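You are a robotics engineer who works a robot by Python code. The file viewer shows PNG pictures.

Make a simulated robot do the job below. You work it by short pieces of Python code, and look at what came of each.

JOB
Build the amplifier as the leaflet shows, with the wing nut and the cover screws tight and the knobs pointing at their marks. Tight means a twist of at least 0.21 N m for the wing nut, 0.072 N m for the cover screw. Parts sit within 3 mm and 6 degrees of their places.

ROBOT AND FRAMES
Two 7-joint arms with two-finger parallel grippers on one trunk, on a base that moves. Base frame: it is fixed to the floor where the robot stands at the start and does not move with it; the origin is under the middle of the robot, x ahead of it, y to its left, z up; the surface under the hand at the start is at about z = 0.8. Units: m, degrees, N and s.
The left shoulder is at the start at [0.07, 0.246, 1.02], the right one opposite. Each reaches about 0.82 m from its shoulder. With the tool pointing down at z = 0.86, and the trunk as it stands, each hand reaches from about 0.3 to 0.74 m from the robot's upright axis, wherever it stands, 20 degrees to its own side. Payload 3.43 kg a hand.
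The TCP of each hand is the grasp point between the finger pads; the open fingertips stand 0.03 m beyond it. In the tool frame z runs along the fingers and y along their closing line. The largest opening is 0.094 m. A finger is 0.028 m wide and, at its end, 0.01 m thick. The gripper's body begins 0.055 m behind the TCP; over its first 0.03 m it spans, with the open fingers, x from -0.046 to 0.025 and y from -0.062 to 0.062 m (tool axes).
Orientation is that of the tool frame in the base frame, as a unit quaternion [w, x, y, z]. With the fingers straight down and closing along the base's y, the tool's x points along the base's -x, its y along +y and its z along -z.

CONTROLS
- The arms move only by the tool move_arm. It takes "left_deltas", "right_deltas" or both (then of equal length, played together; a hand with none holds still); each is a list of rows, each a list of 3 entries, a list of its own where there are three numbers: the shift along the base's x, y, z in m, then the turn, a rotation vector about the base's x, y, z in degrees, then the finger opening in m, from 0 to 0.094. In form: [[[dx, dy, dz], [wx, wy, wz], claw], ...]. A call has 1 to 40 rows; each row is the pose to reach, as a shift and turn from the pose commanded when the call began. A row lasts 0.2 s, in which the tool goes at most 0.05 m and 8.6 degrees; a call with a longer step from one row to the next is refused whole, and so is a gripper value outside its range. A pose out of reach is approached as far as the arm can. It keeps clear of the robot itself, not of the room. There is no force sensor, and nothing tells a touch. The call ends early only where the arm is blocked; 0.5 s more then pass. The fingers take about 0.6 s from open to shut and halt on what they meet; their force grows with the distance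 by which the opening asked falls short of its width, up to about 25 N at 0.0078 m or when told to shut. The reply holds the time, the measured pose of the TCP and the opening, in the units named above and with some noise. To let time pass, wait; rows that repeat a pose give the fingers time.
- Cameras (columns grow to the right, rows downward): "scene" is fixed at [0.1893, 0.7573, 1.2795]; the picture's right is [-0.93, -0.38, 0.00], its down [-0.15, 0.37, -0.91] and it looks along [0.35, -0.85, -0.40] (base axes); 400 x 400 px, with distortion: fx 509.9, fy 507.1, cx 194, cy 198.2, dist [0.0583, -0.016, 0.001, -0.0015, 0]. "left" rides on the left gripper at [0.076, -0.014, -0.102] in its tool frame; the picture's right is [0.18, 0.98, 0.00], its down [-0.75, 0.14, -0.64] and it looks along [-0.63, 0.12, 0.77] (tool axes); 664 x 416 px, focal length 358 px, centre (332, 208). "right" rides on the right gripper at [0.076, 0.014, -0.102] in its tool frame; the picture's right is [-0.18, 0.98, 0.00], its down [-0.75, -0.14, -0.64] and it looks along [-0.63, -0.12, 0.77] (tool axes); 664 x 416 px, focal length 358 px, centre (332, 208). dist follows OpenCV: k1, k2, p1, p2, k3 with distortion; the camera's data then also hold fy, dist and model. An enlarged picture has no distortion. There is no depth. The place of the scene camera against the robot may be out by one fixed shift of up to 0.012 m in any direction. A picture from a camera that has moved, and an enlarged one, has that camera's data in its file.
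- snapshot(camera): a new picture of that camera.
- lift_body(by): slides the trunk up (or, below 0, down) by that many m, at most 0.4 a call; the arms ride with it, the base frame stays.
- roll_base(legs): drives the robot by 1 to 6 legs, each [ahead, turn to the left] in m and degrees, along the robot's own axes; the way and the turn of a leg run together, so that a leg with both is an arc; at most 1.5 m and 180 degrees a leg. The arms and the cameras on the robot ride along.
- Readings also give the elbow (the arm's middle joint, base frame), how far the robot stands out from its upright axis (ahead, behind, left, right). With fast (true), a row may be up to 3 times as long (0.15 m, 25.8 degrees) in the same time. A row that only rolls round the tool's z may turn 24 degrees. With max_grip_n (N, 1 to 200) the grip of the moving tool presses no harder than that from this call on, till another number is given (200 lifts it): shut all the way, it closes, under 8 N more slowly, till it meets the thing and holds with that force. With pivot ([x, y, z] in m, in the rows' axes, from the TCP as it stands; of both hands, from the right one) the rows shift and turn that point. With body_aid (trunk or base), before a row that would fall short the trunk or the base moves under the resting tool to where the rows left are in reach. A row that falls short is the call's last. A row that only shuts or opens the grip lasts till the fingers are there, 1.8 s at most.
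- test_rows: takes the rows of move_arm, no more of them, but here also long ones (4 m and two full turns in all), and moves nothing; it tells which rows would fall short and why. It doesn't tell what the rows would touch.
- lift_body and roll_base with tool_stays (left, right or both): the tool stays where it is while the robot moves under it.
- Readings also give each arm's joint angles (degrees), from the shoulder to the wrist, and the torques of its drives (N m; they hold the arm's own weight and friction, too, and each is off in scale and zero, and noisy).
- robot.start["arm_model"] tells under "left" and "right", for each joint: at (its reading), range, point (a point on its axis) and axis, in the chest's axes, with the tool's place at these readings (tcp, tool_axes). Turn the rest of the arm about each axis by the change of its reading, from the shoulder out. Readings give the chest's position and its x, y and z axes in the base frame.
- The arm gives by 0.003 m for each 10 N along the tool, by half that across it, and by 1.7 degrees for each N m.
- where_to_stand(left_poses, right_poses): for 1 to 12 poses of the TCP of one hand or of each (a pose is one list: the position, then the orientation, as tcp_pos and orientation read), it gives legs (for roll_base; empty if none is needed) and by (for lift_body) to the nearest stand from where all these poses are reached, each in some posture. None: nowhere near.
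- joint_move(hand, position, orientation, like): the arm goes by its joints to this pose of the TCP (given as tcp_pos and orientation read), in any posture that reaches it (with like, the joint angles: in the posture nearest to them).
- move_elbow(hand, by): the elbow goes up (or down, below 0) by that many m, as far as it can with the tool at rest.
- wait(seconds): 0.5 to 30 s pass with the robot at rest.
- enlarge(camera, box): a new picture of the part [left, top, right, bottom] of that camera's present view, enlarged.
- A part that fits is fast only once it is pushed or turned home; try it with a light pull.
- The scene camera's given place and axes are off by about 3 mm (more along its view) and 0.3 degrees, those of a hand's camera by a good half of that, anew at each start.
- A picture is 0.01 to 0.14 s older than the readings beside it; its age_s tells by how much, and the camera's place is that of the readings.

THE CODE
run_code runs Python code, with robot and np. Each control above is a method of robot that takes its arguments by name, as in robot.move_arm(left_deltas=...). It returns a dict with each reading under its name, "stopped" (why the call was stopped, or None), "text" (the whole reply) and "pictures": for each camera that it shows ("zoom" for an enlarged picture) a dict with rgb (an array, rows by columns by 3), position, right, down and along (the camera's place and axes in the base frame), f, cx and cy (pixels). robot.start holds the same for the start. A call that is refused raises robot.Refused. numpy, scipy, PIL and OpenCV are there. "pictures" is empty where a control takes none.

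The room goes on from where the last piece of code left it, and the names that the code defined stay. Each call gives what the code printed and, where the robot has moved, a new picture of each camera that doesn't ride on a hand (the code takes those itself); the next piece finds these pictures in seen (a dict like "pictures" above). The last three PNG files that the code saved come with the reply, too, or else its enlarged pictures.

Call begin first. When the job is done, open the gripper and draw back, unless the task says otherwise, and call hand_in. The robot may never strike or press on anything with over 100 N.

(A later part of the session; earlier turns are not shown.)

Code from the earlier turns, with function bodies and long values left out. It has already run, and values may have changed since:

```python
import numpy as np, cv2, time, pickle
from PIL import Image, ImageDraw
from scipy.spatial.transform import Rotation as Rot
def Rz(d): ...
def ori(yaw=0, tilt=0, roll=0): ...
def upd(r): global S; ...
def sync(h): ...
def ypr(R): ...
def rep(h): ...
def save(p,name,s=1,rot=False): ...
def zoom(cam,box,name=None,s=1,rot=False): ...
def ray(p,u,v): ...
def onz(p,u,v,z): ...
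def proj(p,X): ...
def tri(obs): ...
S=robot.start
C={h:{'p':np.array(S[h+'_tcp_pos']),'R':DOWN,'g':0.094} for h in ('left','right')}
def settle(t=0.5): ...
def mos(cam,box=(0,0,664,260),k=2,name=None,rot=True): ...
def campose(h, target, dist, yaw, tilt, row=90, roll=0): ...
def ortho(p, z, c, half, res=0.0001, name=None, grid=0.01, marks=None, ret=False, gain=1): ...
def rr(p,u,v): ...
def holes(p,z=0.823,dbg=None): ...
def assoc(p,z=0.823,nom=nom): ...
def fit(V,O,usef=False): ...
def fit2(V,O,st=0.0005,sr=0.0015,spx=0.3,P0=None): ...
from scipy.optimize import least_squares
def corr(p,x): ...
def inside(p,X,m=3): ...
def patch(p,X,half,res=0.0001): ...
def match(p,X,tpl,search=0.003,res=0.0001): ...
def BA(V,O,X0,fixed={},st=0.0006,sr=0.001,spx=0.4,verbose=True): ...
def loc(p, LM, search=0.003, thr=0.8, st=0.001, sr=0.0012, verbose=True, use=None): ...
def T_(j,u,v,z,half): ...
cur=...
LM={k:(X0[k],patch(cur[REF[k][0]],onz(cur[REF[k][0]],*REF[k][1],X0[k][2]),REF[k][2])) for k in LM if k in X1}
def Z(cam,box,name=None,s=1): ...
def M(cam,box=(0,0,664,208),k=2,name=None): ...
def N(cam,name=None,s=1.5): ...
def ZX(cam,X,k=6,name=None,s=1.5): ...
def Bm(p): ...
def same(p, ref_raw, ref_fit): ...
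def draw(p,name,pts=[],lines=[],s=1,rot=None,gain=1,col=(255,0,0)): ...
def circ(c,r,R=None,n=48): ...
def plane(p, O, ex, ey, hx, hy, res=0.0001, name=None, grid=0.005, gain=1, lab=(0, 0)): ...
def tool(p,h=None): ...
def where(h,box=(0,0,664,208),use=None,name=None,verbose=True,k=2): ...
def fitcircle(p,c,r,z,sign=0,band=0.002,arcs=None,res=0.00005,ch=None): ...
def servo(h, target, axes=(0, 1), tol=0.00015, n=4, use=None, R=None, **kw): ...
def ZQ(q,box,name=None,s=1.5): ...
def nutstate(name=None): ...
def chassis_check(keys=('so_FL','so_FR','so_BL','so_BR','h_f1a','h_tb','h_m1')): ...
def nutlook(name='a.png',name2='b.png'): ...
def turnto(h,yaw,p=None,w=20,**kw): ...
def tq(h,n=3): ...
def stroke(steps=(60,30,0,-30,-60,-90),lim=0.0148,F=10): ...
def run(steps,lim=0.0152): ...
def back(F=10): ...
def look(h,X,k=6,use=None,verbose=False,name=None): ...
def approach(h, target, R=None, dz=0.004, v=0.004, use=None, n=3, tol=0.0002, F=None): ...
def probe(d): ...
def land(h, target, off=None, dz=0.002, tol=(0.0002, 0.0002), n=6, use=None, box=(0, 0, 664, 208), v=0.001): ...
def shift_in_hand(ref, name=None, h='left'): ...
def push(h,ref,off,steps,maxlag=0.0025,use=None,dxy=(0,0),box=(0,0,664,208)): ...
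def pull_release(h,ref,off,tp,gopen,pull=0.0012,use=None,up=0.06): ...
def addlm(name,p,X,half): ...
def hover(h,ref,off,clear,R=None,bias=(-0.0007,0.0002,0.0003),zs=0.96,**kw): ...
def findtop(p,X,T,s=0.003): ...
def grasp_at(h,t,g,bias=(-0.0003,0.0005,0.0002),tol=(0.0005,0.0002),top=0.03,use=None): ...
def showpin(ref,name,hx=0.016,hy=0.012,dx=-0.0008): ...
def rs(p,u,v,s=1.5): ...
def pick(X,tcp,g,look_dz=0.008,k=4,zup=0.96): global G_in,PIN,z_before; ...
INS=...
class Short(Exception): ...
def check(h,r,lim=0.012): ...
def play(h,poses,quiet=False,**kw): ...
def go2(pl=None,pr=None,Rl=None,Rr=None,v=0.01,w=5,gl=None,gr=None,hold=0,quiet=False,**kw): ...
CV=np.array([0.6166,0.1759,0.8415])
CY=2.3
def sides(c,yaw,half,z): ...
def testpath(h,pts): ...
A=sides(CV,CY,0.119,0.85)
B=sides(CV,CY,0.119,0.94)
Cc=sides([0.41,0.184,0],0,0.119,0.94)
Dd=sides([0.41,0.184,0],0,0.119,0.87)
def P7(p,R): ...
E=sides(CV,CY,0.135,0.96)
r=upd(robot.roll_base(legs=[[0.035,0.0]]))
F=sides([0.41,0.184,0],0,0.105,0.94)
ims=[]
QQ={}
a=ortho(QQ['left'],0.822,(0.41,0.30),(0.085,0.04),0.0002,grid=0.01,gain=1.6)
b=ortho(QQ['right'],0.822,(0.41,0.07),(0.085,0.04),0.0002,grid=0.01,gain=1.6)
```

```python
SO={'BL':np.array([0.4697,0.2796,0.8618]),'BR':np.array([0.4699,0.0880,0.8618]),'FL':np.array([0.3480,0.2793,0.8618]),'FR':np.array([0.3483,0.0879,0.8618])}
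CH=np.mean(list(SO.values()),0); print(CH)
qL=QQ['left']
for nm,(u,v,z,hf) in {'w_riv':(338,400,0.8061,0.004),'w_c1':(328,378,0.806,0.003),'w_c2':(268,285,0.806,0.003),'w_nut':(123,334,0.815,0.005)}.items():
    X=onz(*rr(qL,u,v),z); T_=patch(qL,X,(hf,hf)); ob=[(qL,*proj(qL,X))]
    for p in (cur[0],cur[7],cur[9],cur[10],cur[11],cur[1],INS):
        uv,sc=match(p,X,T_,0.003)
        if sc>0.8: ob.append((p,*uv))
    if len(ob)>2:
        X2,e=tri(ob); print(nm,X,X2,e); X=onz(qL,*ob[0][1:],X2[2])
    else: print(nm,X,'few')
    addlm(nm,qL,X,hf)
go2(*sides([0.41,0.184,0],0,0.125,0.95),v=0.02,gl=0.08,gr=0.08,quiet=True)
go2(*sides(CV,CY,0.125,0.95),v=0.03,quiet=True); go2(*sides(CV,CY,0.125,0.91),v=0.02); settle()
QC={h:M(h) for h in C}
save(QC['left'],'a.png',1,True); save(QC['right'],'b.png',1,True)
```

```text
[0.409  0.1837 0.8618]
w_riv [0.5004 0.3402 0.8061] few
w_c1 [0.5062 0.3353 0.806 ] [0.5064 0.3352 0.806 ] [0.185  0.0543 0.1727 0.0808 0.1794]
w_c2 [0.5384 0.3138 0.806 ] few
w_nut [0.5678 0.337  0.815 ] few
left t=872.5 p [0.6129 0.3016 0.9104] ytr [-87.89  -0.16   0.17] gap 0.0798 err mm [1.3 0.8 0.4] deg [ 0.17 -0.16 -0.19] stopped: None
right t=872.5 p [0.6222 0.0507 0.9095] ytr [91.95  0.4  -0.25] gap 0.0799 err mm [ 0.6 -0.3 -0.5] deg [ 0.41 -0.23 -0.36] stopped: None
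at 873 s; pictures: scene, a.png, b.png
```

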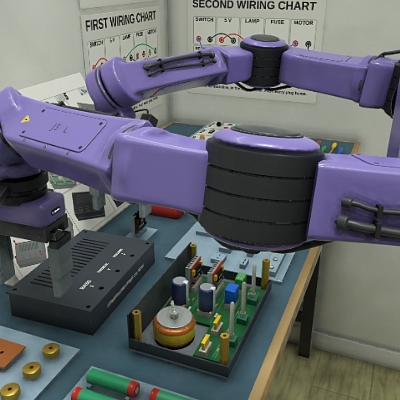

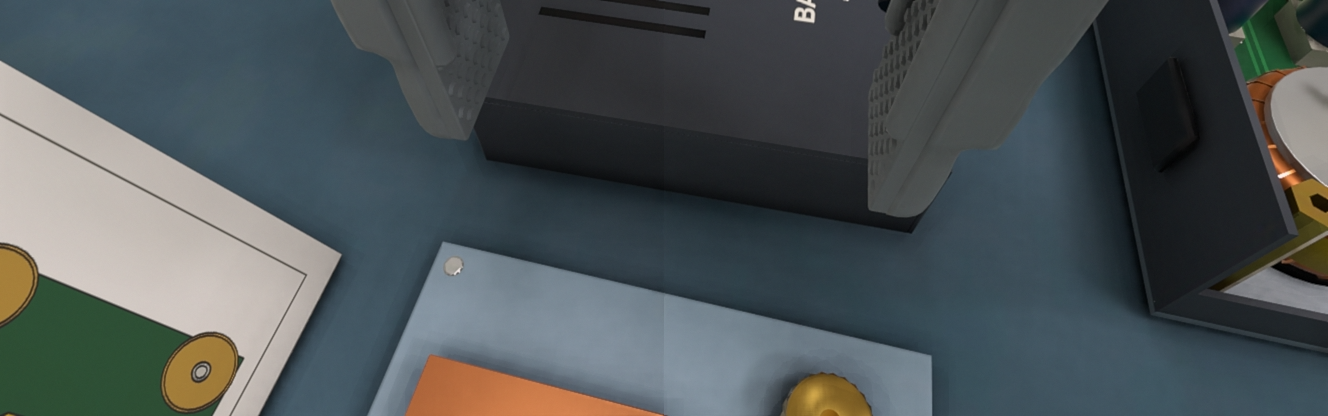

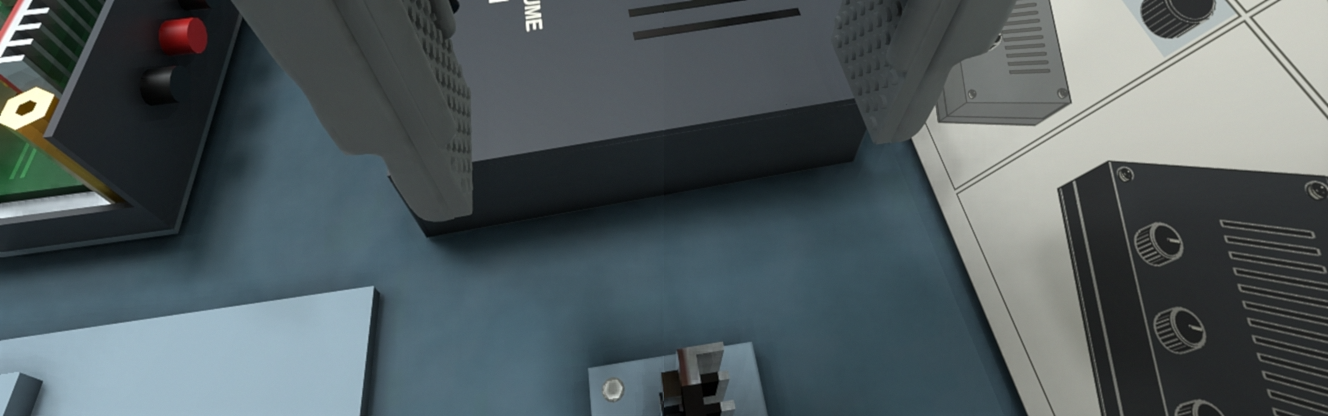

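```python
go2(gl=0.028,gr=0.028,hold=3,quiet=True); settle()
QC={h:M(h) for h in C}
ims=[]
for h,pts in (('left',[(0.673,0.274),(0.5522,0.2688)]),('right',[(0.681,0.083),(0.560,0.078)])):
    for x,y in pts:
        zz=ZX(h,[x,y,0.835],5)
        ims.append(ortho(zz,0.8415,(x,y),0.018,0.000075,grid=0.005,gain=2))
Image.fromarray(np.vstack([np.hstack(ims[0::2]),np.hstack(ims[1::2])])).save('a.png')
u=Rz(CY).apply([0,1,0]); w=Rz(CY).apply([1,0,0])
a=plane(QC['left'],CV+u*0.1045-[0,0,0.0215],-w,(0,0,1),0.085,0.03,0.00015,grid=0.01,gain=2.2,lab=(0,820))
b=plane(QC['right'],CV-u*0.1045-[0,0,0.0215],-w,(0,0,1),0.085,0.03,0.00015,grid=0.01,gain=2.2,lab=(0,820))
Image.fromarray(np.vstack([a,b])).save('b.png')
```

```text
at 875 s; pictures: scene, a.png, b.png
```

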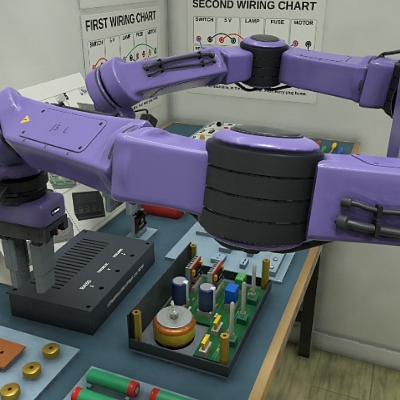

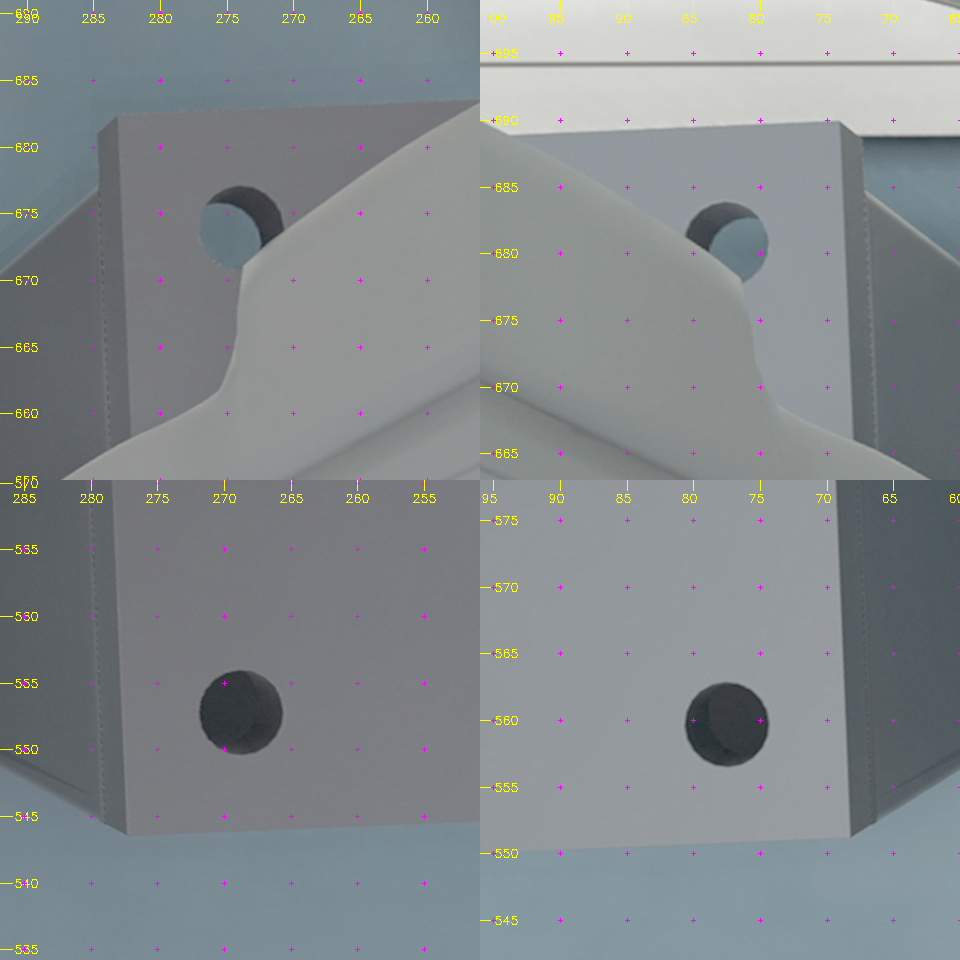

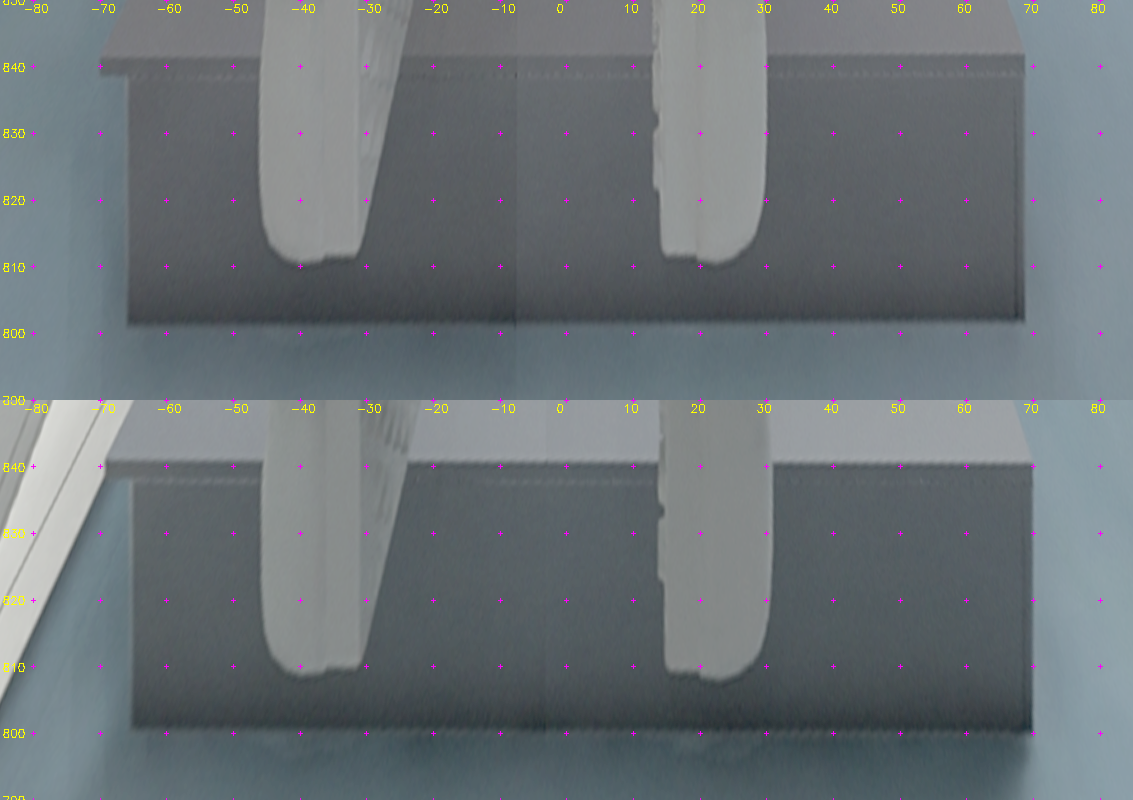

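```python
CV=np.array([0.6168,0.1756,0.841]); CY=2.2
GC=CV+Rz(CY).apply([-0.004,0,0])
bl=np.array([0.0008,0.0002,0.0007]); br=np.array([0.0005,0.0005,-0.0005])   # true minus commanded
def both(c,yaw,half,z,**kw):
    a,b,Ra,Rb=sides(c,yaw,half,z); return go2(a-bl,b-br,Ra,Rb,**kw)
both(GC,CY,0.125,0.847,v=0.01,quiet=True); settle()
def wallgap():
    out=[]
    for h in C:
        p=N(h); tp,tR=tool(p); out.append(np.round((tp-C[h]['p'])*1000,1))
    print('  true-cmd',out,'tqL',S['left_joint torques'],'tqR',S['right_joint torques'])
wallgap()
for half in (0.1215,0.120,0.1185,0.117):
    both(GC,CY,half,0.847,v=0.0008,quiet=True); settle(); print(half); wallgap()
QC={h:M(h) for h in C}
save(QC['left'],'a.png',1,True); save(QC['right'],'b.png',1,True)
z=ZX('scene',CV+[0,0.105,0],5,'c.png',2)
```

```text
true-cmd [array([ 1.7, -0.6,  0.1]), array([0.3, 1.5, 1. ])] tqL [18.74, 1.62, 6.48, -0.45, -0.02, -0.34, 0.03] tqR [20.69, 0.47, 10.16, 0.06, 0.08, 0.02, -0.03]
0.1215
  true-cmd [array([2.5, 1. , 0.2]), array([-0.7,  1.1, -0.6])] tqL [18.68, 1.33, 6.42, -0.24, -0.06, -0.28, 0.06] tqR [20.59, 0.99, 9.94, 0.23, 0.05, -0.05, -0.04]
0.12
  true-cmd [array([ 0.8, -0.8,  0.2]), array([-0.6,  1.8, -0.5])] tqL [18.93, 1.24, 6.42, -0.56, -0.07, -0.3, 0.02] tqR [20.98, 0.52, 9.97, 0.35, 0.03, -0.04, -0.08]
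0.1185
  true-cmd [array([2.1, 0.8, 0.4]), array([-0.2,  1.3, -0.6])] tqL [18.45, 0.35, 6.89, 0.54, 0.44, -0.01, 0.06] tqR [20.99, 0.03, 10.24, 0.44, 0.07, 0.07, -0.08]
0.117
  true-cmd [array([0.8, 2.6, 0.5]), array([ 2.4, -0.4, -0.6])] tqL [18.65, -1.82, 7.76, 1.24, 0.85, 0.47, 0.05] tqR [21.6, -1.62, 11.02, 0.72, 0.34, 1.25, -0.02]
at 883 s; pictures: scene, a.png, b.png, c.png
```

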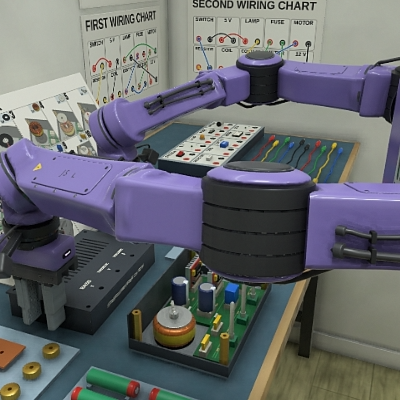

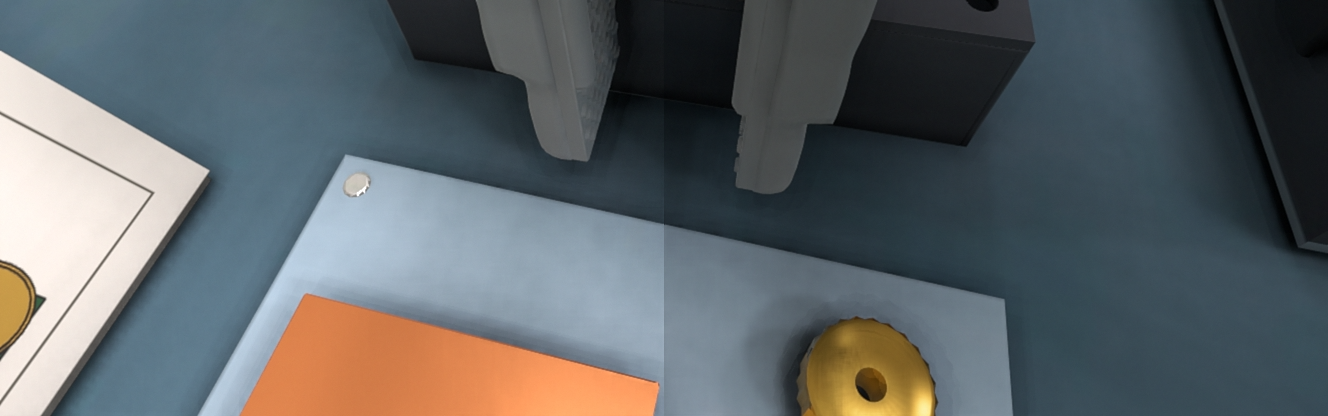

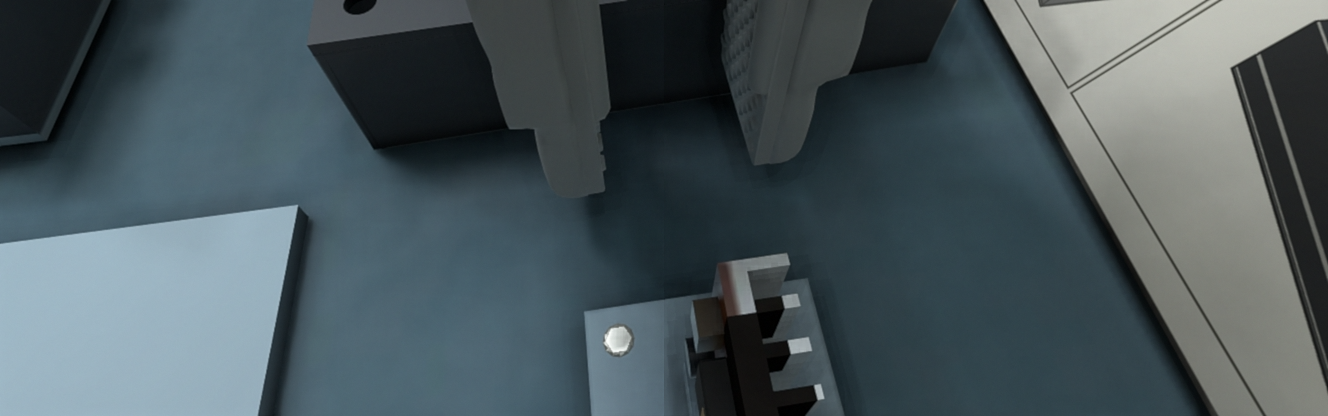

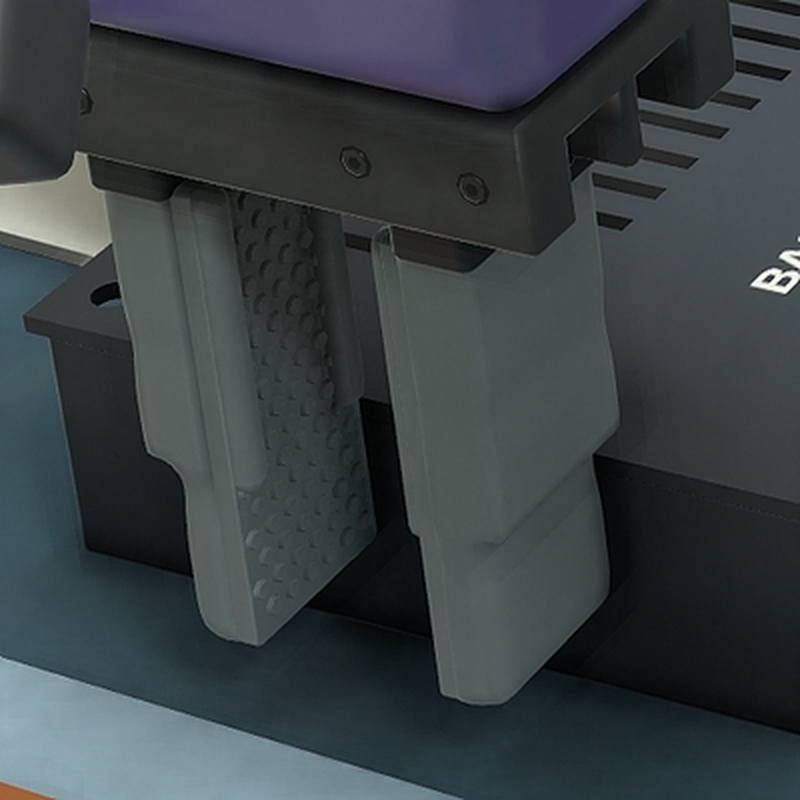

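```python
both(GC,CY,0.116,0.847,v=0.0008,quiet=True); settle(); wallgap()
BOX=(0,52,664,260)
REFC={h:M(h,BOX) for h in C}
both(GC,CY,0.116,0.855,v=0.002,quiet=True); settle(1.0); wallgap()
def edges(g): 
    g=cv2.cvtColor(g,cv2.COLOR_RGB2GRAY).astype(np.float32); g=np.sqrt(g)*16
    return np.clip(np.hypot(*np.gradient(cv2.GaussianBlur(g,(0,0),1)))*40,0,255).astype(np.uint8)
def slipview(name):
    ims=[]; cur_={}
    for h in C:
        p=M(h,BOX); cur_[h]=p; a,b=edges(REFC[h]['rgb']),edges(p['rgb']); ims.append(np.dstack([a,b,b])[::-1,::-1])
    Image.fromarray(np.vstack(ims)).save(name); return cur_
now=slipview('a.png')
z=ZX('scene',CV+[-0.02,0.105,0],4,'c.png',2)
```

```text
true-cmd [array([1.4, 3.8, 0.9]), array([ 2.4, -1.4, -0.6])] tqL [18.26, -2.85, 8.23, 2.41, 1.45, 0.75, 0.06] tqR [21.65, -2.84, 12.36, 1.2, 0.85, 2.01, 0.02]
  true-cmd [array([ 1.3,  3.6, -0.3]), array([ 1.4, -1.6, -3.2])] tqL [19.23, -2.79, 8.93, 1.9, 1.31, 0.83, 0.03] tqR [22.61, -2.48, 12.98, 1.17, 0.91, 1.92, -0.02]
at 886 s; pictures: scene, a.png, c.png
```

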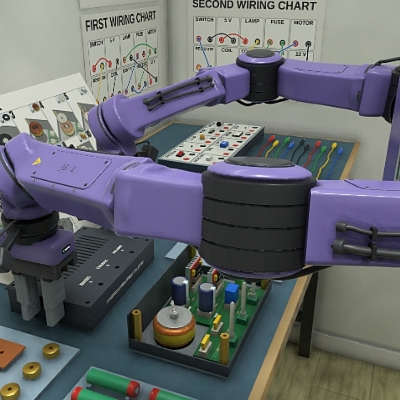

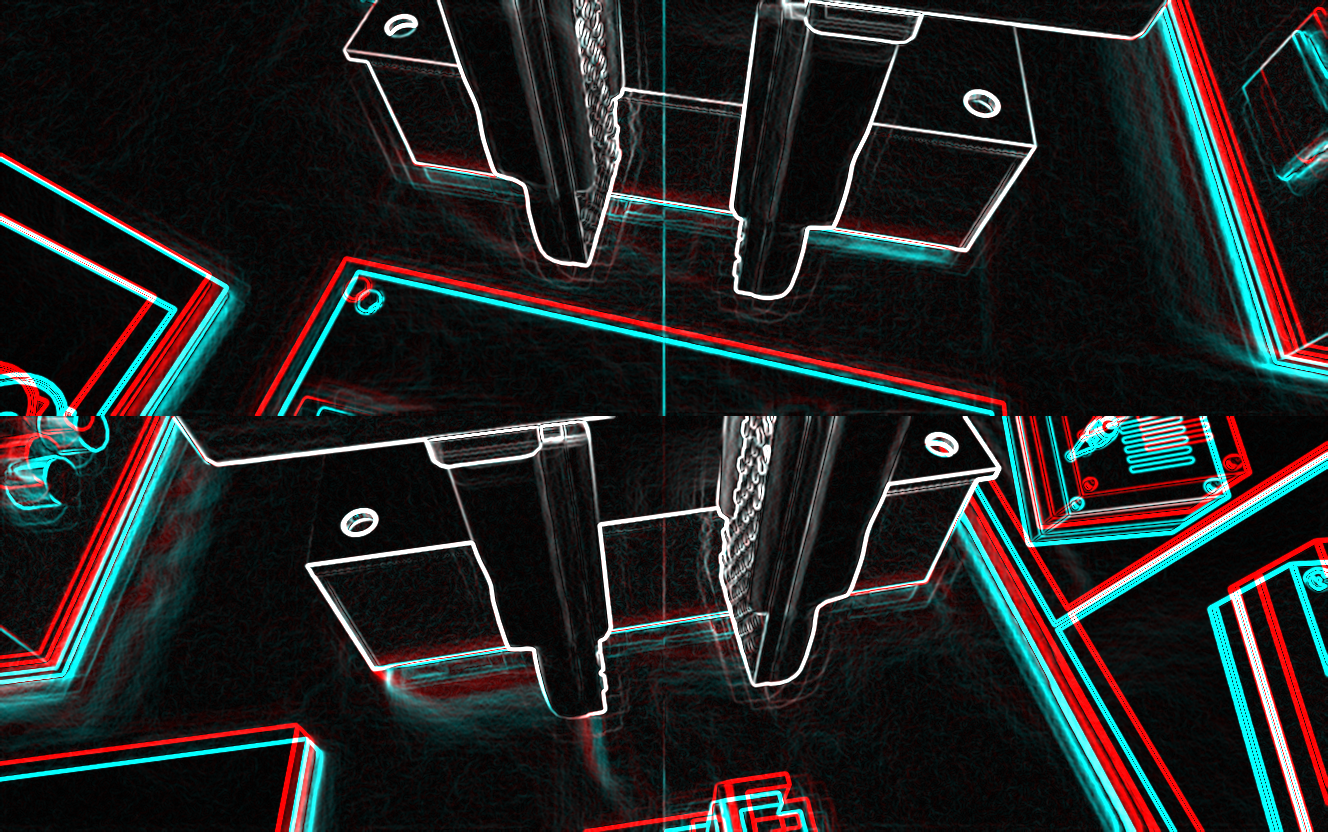

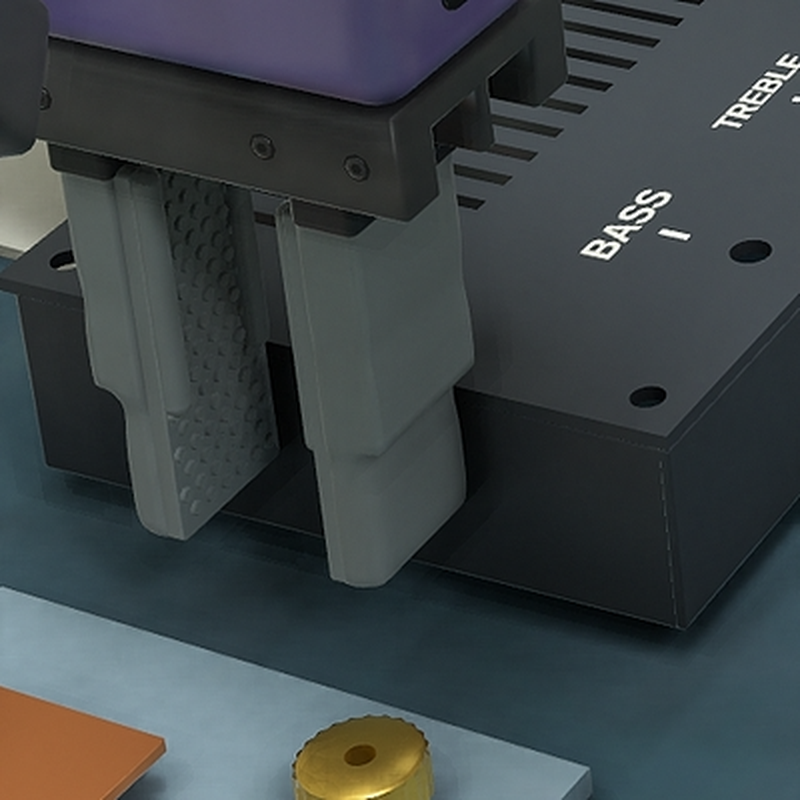

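```python
both(GC,CY,0.116,0.90,v=0.004,quiet=True); settle(); wallgap()
both(GC,CY,0.116,0.945,v=0.004,quiet=True); settle(); wallgap()
TG=np.array([CH[0]-0.004-0.001,CH[1],0])
for f in (0.25,0.5):
    both(GC+(TG-GC)*f,CY*(1-f),0.116,0.945,v=0.004,quiet=True); settle(); wallgap()
now=slipview('a.png')
```

```text
true-cmd [array([ 2.3,  3.6, -0.4]), array([ 1.6, -0.7, -2.6])] tqL [19.44, -2.56, 8.91, 1.35, 1.32, 0.89, 0.08] tqR [22.35, -2.38, 12.74, 0.9, 0.98, 1.93, -0.05]
  true-cmd [array([ 2.4,  3.2, -0.6]), array([ 1.4, -0.5, -3. ])] tqL [19.57, -2.05, 8.58, 1.17, 1.27, 0.95, 0.17] tqR [22.3, -2.55, 12.32, 0.65, 1.02, 1.83, -0.06]
  true-cmd [array([ 2.5,  3.2, -1.4]), array([ 0.3, -1. , -0.9])] tqL [17.96, -3.57, 10.8, 1.61, 1.67, 1.41, 0.05] tqR [20.62, -2.9, 13.07, 0.41, 0.77, 2.42, -0.03]
  true-cmd [array([ 3.6,  3.7, -1.4]), array([ 0.5, -1. , -2.2])] tqL [16.36, -3.01, 11.59, 1.06, 1.52, 1.56, 0.15] tqR [19.14, -2.46, 12.96, -0.69, 0.55, 2.37, -0.1]
at 900 s; pictures: scene, a.png
```

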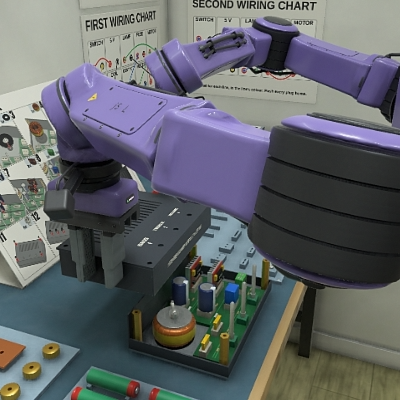

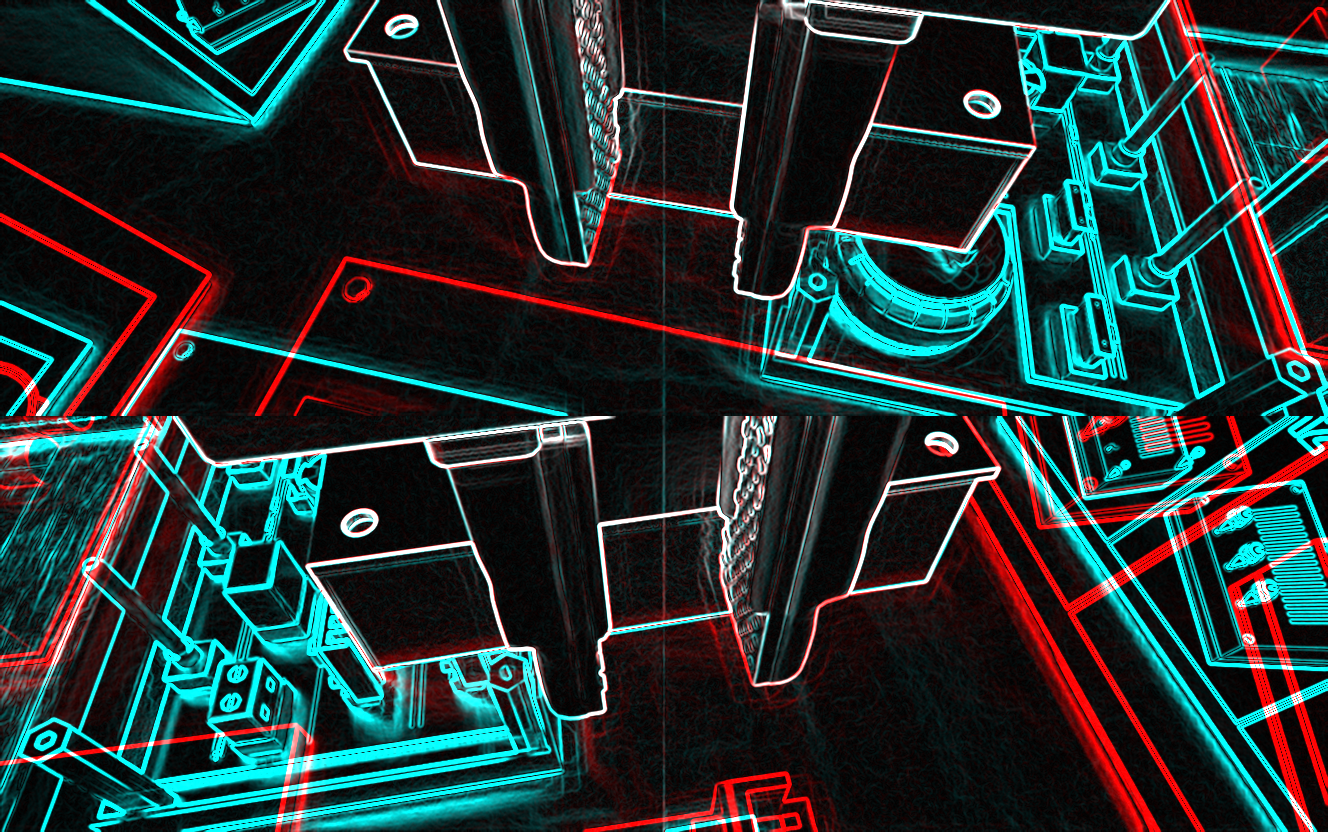

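```python
for f in (0.75,1.0):
    both(GC+(TG-GC)*f,CY*(1-f),0.116,0.945,v=0.004,quiet=True); settle(); wallgap()
hx,hy=0.0607,0.0957
CP={'left':[((hx,hy,0),(401,26)),((-hx,hy,0),(982,104)),((0.0697,0.1046,0),(345,50)),((-0.0697,0.1046,0),(1034,147)),((0.0657,0.1046,-0.04),(416,163)),((-0.0697,0.1046,-0.04),(965,250))],
    'right':[((-hx,-hy,0),(359.5,107)),((hx,-hy,0),(941,28)),((-0.0697,-0.1046,0),(307,149)),((0.0697,-0.1046,0),(999,52)),((-0.0697,-0.1046,-0.04),(375,254)),((0.0657,-0.1046,-0.04),(928,166))]}
def coverlines(t,R):
    f=lambda P: t+R.apply(np.array(P))
    L=[]
    for s in (1,-1):
        L.append(f([(0.0697,s*0.1046,0),(-0.0697,s*0.1046,0),(-0.0697,s*0.1046,-0.04),(0.0657,s*0.1046,-0.04),(0.0657,s*0.1046,-0.003)]))
        for x in (hx,-hx): L.append(f(circ((x,s*hy,0),0.00315)))
    L.append(f([(-0.0697,0.1046,0),(-0.0697,-0.1046,0)])); L.append(f([(-0.0697,0.1046,-0.04),(-0.0697,-0.1046,-0.04)]))
    for y in (-0.05,0,0.05): L.append(f(circ((-0.0547,y,0),0.0037)))
    return L
def coverpose(name=None):
    global QW
    QW={}; obs=[]
    for h in C:
        raw=M(h,(0,0,664,312)); q=loc(raw,LM,verbose=False); QW[h]=q; q['raw']=raw
        ref=same(dict(REFC[h],position=raw['position'],right=raw['right'],down=raw['down'],along=raw['along']),raw,q)
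        U=np.array([(1328-u-0.5,416-v-0.5) for X,(u,v) in CP[h]]); X=np.array([X for X,uv in CP[h]]); obs.append((ref,X,U))
        tp,tR=tool(q,h); print(' ',h,'n',q.get('nlm'),'true-cmd',np.round((tp-C[h]['p'])*1000,2),np.round(ypr(tR),2))
    def f(x,obs): return np.concatenate([(proj(p,x[:3]+Rot.from_rotvec(x[3:]).apply(X))-U).ravel() for p,X,U in obs])
    x0=np.r_[(C['left']['p']+C['right']['p'])/2,0,0,0]
    for o in obs:
        s=least_squares(f,x0,args=([o],),x_scale=1e-3); y=0.1046*np.sign(o[1][0,1]); e=s.x[:3]+Rot.from_rotvec(s.x[3:]).apply([0,y,0])
        print('   side mid - target',np.round((e-CH-[0,y,0.003])*1000,2),'rot',np.round(np.degrees(s.x[3:]),2),'rms %.2f'%np.sqrt((s.fun**2).mean()))
    s=least_squares(f,x0,args=(obs,),x_scale=1e-3); t=s.x[:3]; R=Rot.from_rotvec(s.x[3:])
    print('  COVER off mm',np.round((t-CH-[0,0,0.003])*1000,2),'rot deg',np.round(np.degrees(s.x[3:]),2),'rms %.2f'%np.sqrt((s.fun**2).mean()))
    if name: Image.fromarray(np.vstack([draw(QW[h],None,lines=coverlines(t,R),gain=1.6)[200:] for h in C])).save(name)
    return t,R
t,R=coverpose('a.png')
z=ZX('scene',t+[-0.03,0.08,-0.03],3); draw(z,'b.png',lines=coverlines(t,R),s=2,gain=1.4)
```

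```text
true-cmd [array([ 2.3,  4.6, -0.3]), array([ 1.4, -0.6, -1.5])] tqL [14.62, -3.32, 11.56, 1.47, 1.56, 1.77, 0.12] tqR [17.39, -2.01, 12.37, -1.49, 0.1, 2.42, -0.14]
  true-cmd [array([2.4, 3. , 0.8]), array([ 1.9, -2.7, -2.4])] tqL [12.69, -3.35, 10.55, 1.29, 1.59, 1.92, 0.1] tqR [16.25, -1.69, 12.08, -2.26, -0.51, 2.22, -0.15]
  left n 6 true-cmd [ 1.93  3.04 -0.07] [-89.83  -0.35  -0.05]
  right n 6 true-cmd [ 0.77 -2.16 -1.99] [89.99 -0.04  0.04]
   side mid - target [-0.48 -0.16 72.83] rot [0.05 0.25 0.12] rms 0.92
   side mid - target [-0.84 -0.02 72.62] rot [-0.75 -0.33 -0.36] rms 0.53
  COVER off mm [-0.44 -0.26 72.73] rot deg [0.   0.21 0.04] rms 0.99
at 908 s; pictures: scene, a.png, b.png
```

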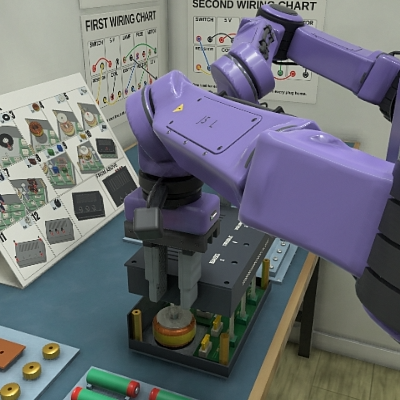

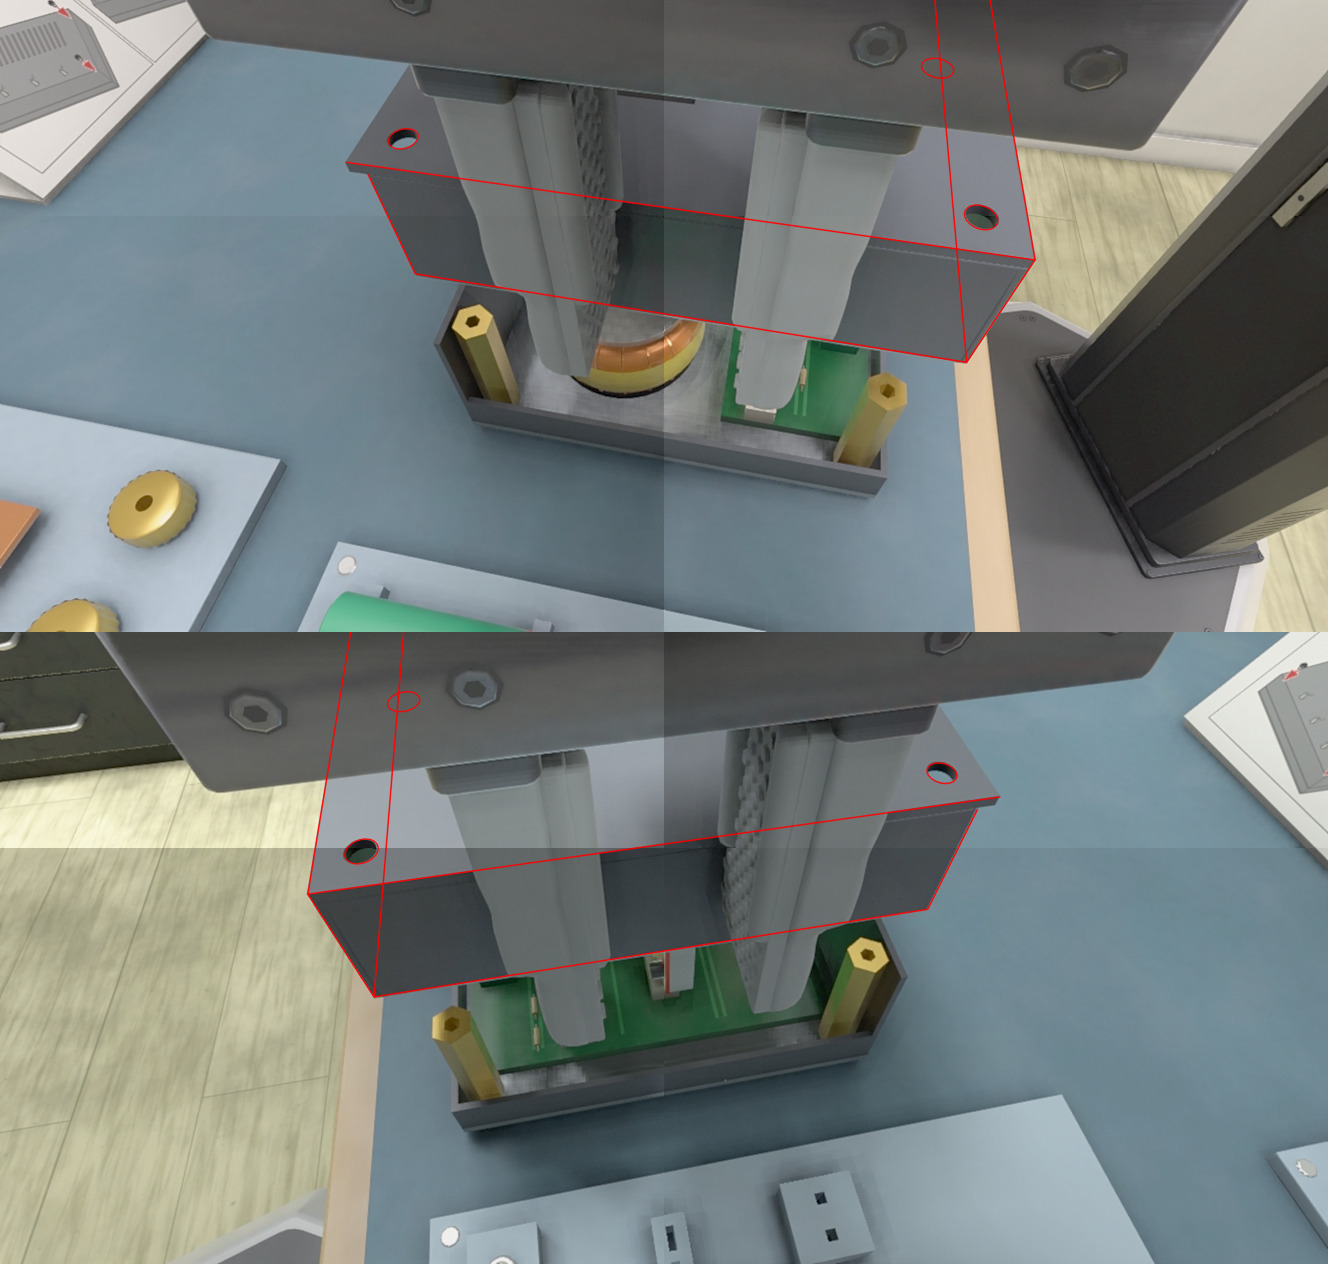

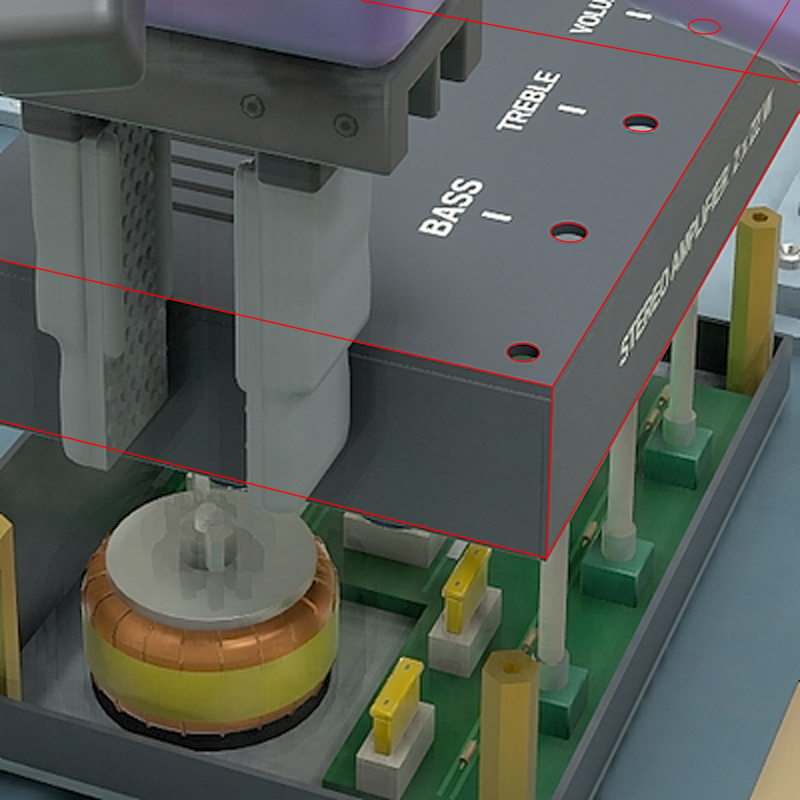

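```python
def mv2(d,v=0.003): go2(C['left']['p']+d,C['right']['p']+d,v=v,quiet=True); settle()
mv2(np.array([-0.0004,0.0002,-0.0325]),0.004); t,R=coverpose()
off=t-CH-[0,0,0.003]
if abs(off[1])<0.0009 and -0.0018<off[0]<0.0005:
    mv2(np.array([0,-off[1],-0.008]),0.002); t,R=coverpose()
    off=t-CH-[0,0,0.003]
    if off[2]<0.0335:
        mv2(np.array([-off[0],-off[1],-(off[2]-0.0195)]),0.003); t,R=coverpose()
z=ZX('scene',t+[-0.03,0.08,-0.03],3); draw(z,'b.png',lines=coverlines(t,R),s=2,gain=1.4)
now=slipview('a.png')
```

```text
left n 3 true-cmd [ 1.85  3.4  -1.05] [-89.88  -0.21  -0.09]
  right n 3 true-cmd [ 0.57 -1.93 -2.2 ] [89.99 -0.03  0.12]
   side mid - target [-0.99  0.38 39.39] rot [-0.09  0.29  0.07] rms 0.92
   side mid - target [-1.45  0.4  39.91] rot [-0.74 -0.26 -0.35] rms 0.53
  COVER off mm [-1.02  0.26 39.63] rot deg [-0.19  0.23  0.01] rms 0.95
  left n 2 true-cmd [ 1.75  3.08 -1.55] [-90.01  -0.29   0.03]
  right n 2 true-cmd [ 0.02 -2.   -2.17] [89.93 -0.16  0.08]
   side mid - target [-1.1  -0.2  30.87] rot [-0.01  0.17 -0.06] rms 0.92
   side mid - target [-1.98  0.06 31.91] rot [-0.87 -0.3  -0.42] rms 0.53
  COVER off mm [-1.37 -0.16 31.43] rot deg [-0.32  0.13 -0.13] rms 0.92
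  left n 2 true-cmd [ 1.76  3.47 -0.07] [-89.9   -0.28  -0.11]
  right n 3 true-cmd [ 0.83 -2.02 -1.52] [90.04  0.06  0.17]
   side mid - target [ 0.29  0.35 20.42] rot [-0.01  0.31  0.05] rms 0.92
   side mid - target [ 0.16  0.22 20.67] rot [-0.65 -0.2  -0.3 ] rms 0.53
  COVER off mm [ 0.38  0.17 20.46] rot deg [-0.12  0.22  0.08] rms 0.94
at 915 s; pictures: scene, b.png, a.png
```

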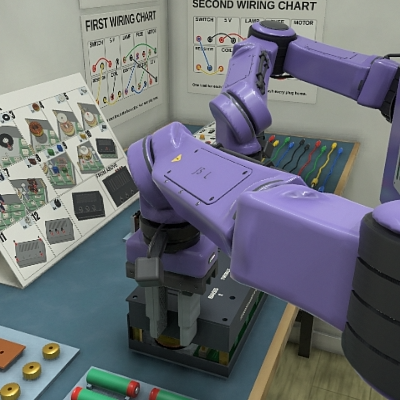

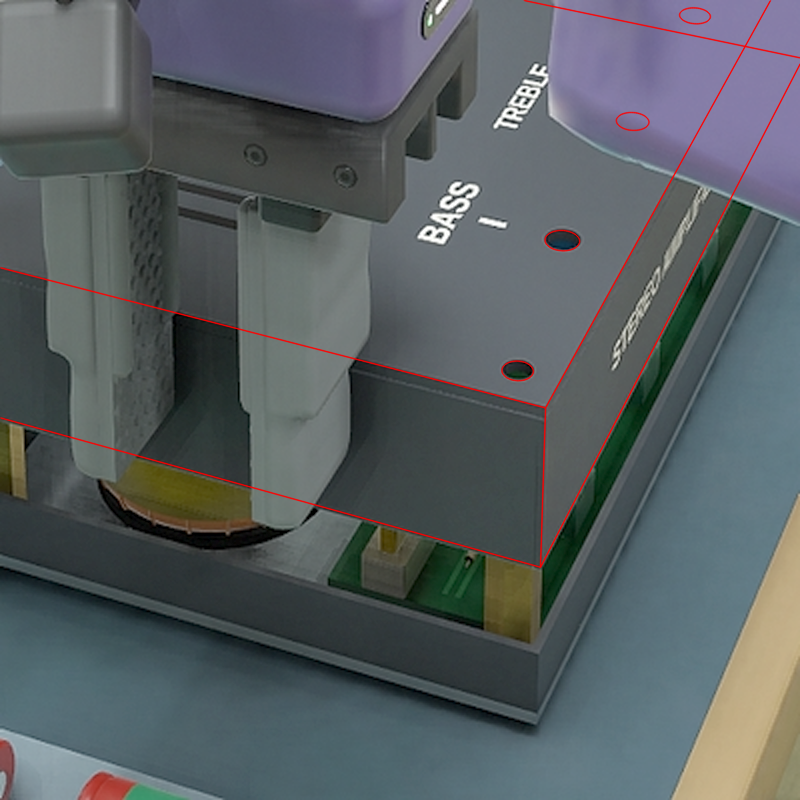

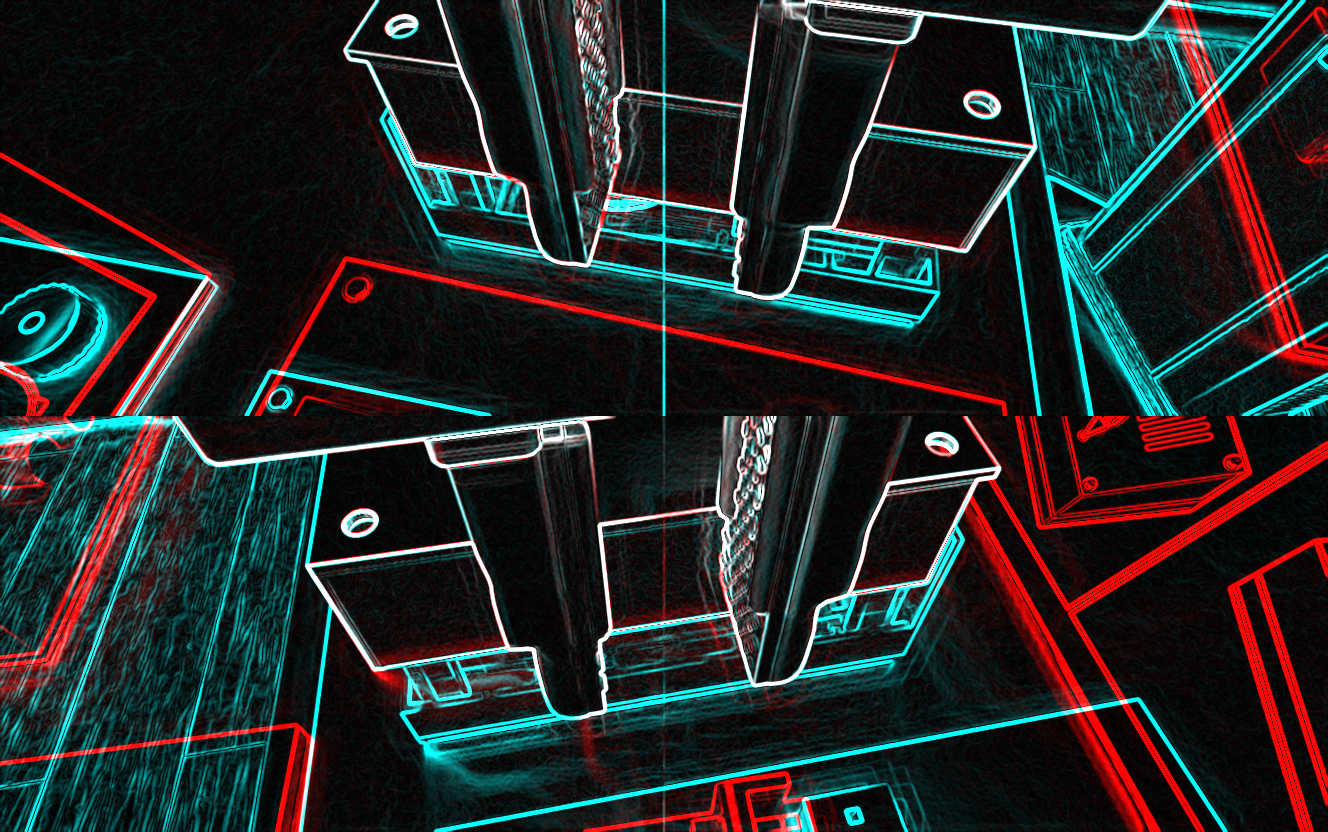

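```python
off=t-CH-[0,0,0.003]
mv2(np.array([-0.0003,-0.0001,-0.006]),0.0015); t,R=coverpose(); off=t-CH-[0,0,0.003]
if off[2]<0.0156:
    mv2(np.array([-off[0]*0.7,-off[1]*0.7,-0.005]),0.0015); t,R=coverpose(); off=t-CH-[0,0,0.003]
    if off[2]<0.011:
        mv2(np.array([-off[0]*0.7,-off[1]*0.7,-(off[2]-0.002)]),0.002); t,R=coverpose()
z=ZX('scene',t+[-0.03,0.08,-0.02],4); draw(z,'b.png',s=2,gain=1.4)
now=slipview('a.png')
```

```text
left n 2 true-cmd [1.52 3.08 0.09] [-89.94  -0.32  -0.07]
  right n 3 true-cmd [ 0.55 -2.25 -1.58] [89.97 -0.04  0.18]
   side mid - target [-0.25 -0.14 14.57] rot [0.02 0.27 0.01] rms 0.92
   side mid - target [-0.4  -0.13 14.59] rot [-0.75 -0.2  -0.37] rms 0.53
  COVER off mm [-0.15 -0.28 14.54] rot deg [-0.07  0.23  0.06] rms 0.96
  left n 2 true-cmd [ 1.6   3.37 -0.03] [-89.89  -0.33  -0.05]
  right n 3 true-cmd [ 0.91 -2.06 -1.71] [90.02 -0.05  0.09]
   side mid - target [-0.05  0.35  9.45] rot [0.04 0.25 0.06] rms 0.92
   side mid - target [0.07 0.26 9.46] rot [-0.76 -0.29 -0.33] rms 0.53
  COVER off mm [0.18 0.15 9.37] rot deg [-0.07  0.17  0.15] rms 1.01
  left n 2 true-cmd [ 1.71  3.32 -0.48] [-89.9   -0.25  -0.07]
  right n 3 true-cmd [ 0.75 -2.05 -1.66] [90.05 -0.11  0.08]
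   side mid - target [-0.07  0.18  1.65] rot [-0.04  0.27  0.05] rms 0.92
   side mid - target [-0.23  0.16  2.13] rot [-0.82 -0.29 -0.29] rms 0.53
  COVER off mm [0.   0.03 1.83] rot deg [-0.19  0.16  0.09] rms 0.94
at 920 s; pictures: scene, b.png, a.png
```

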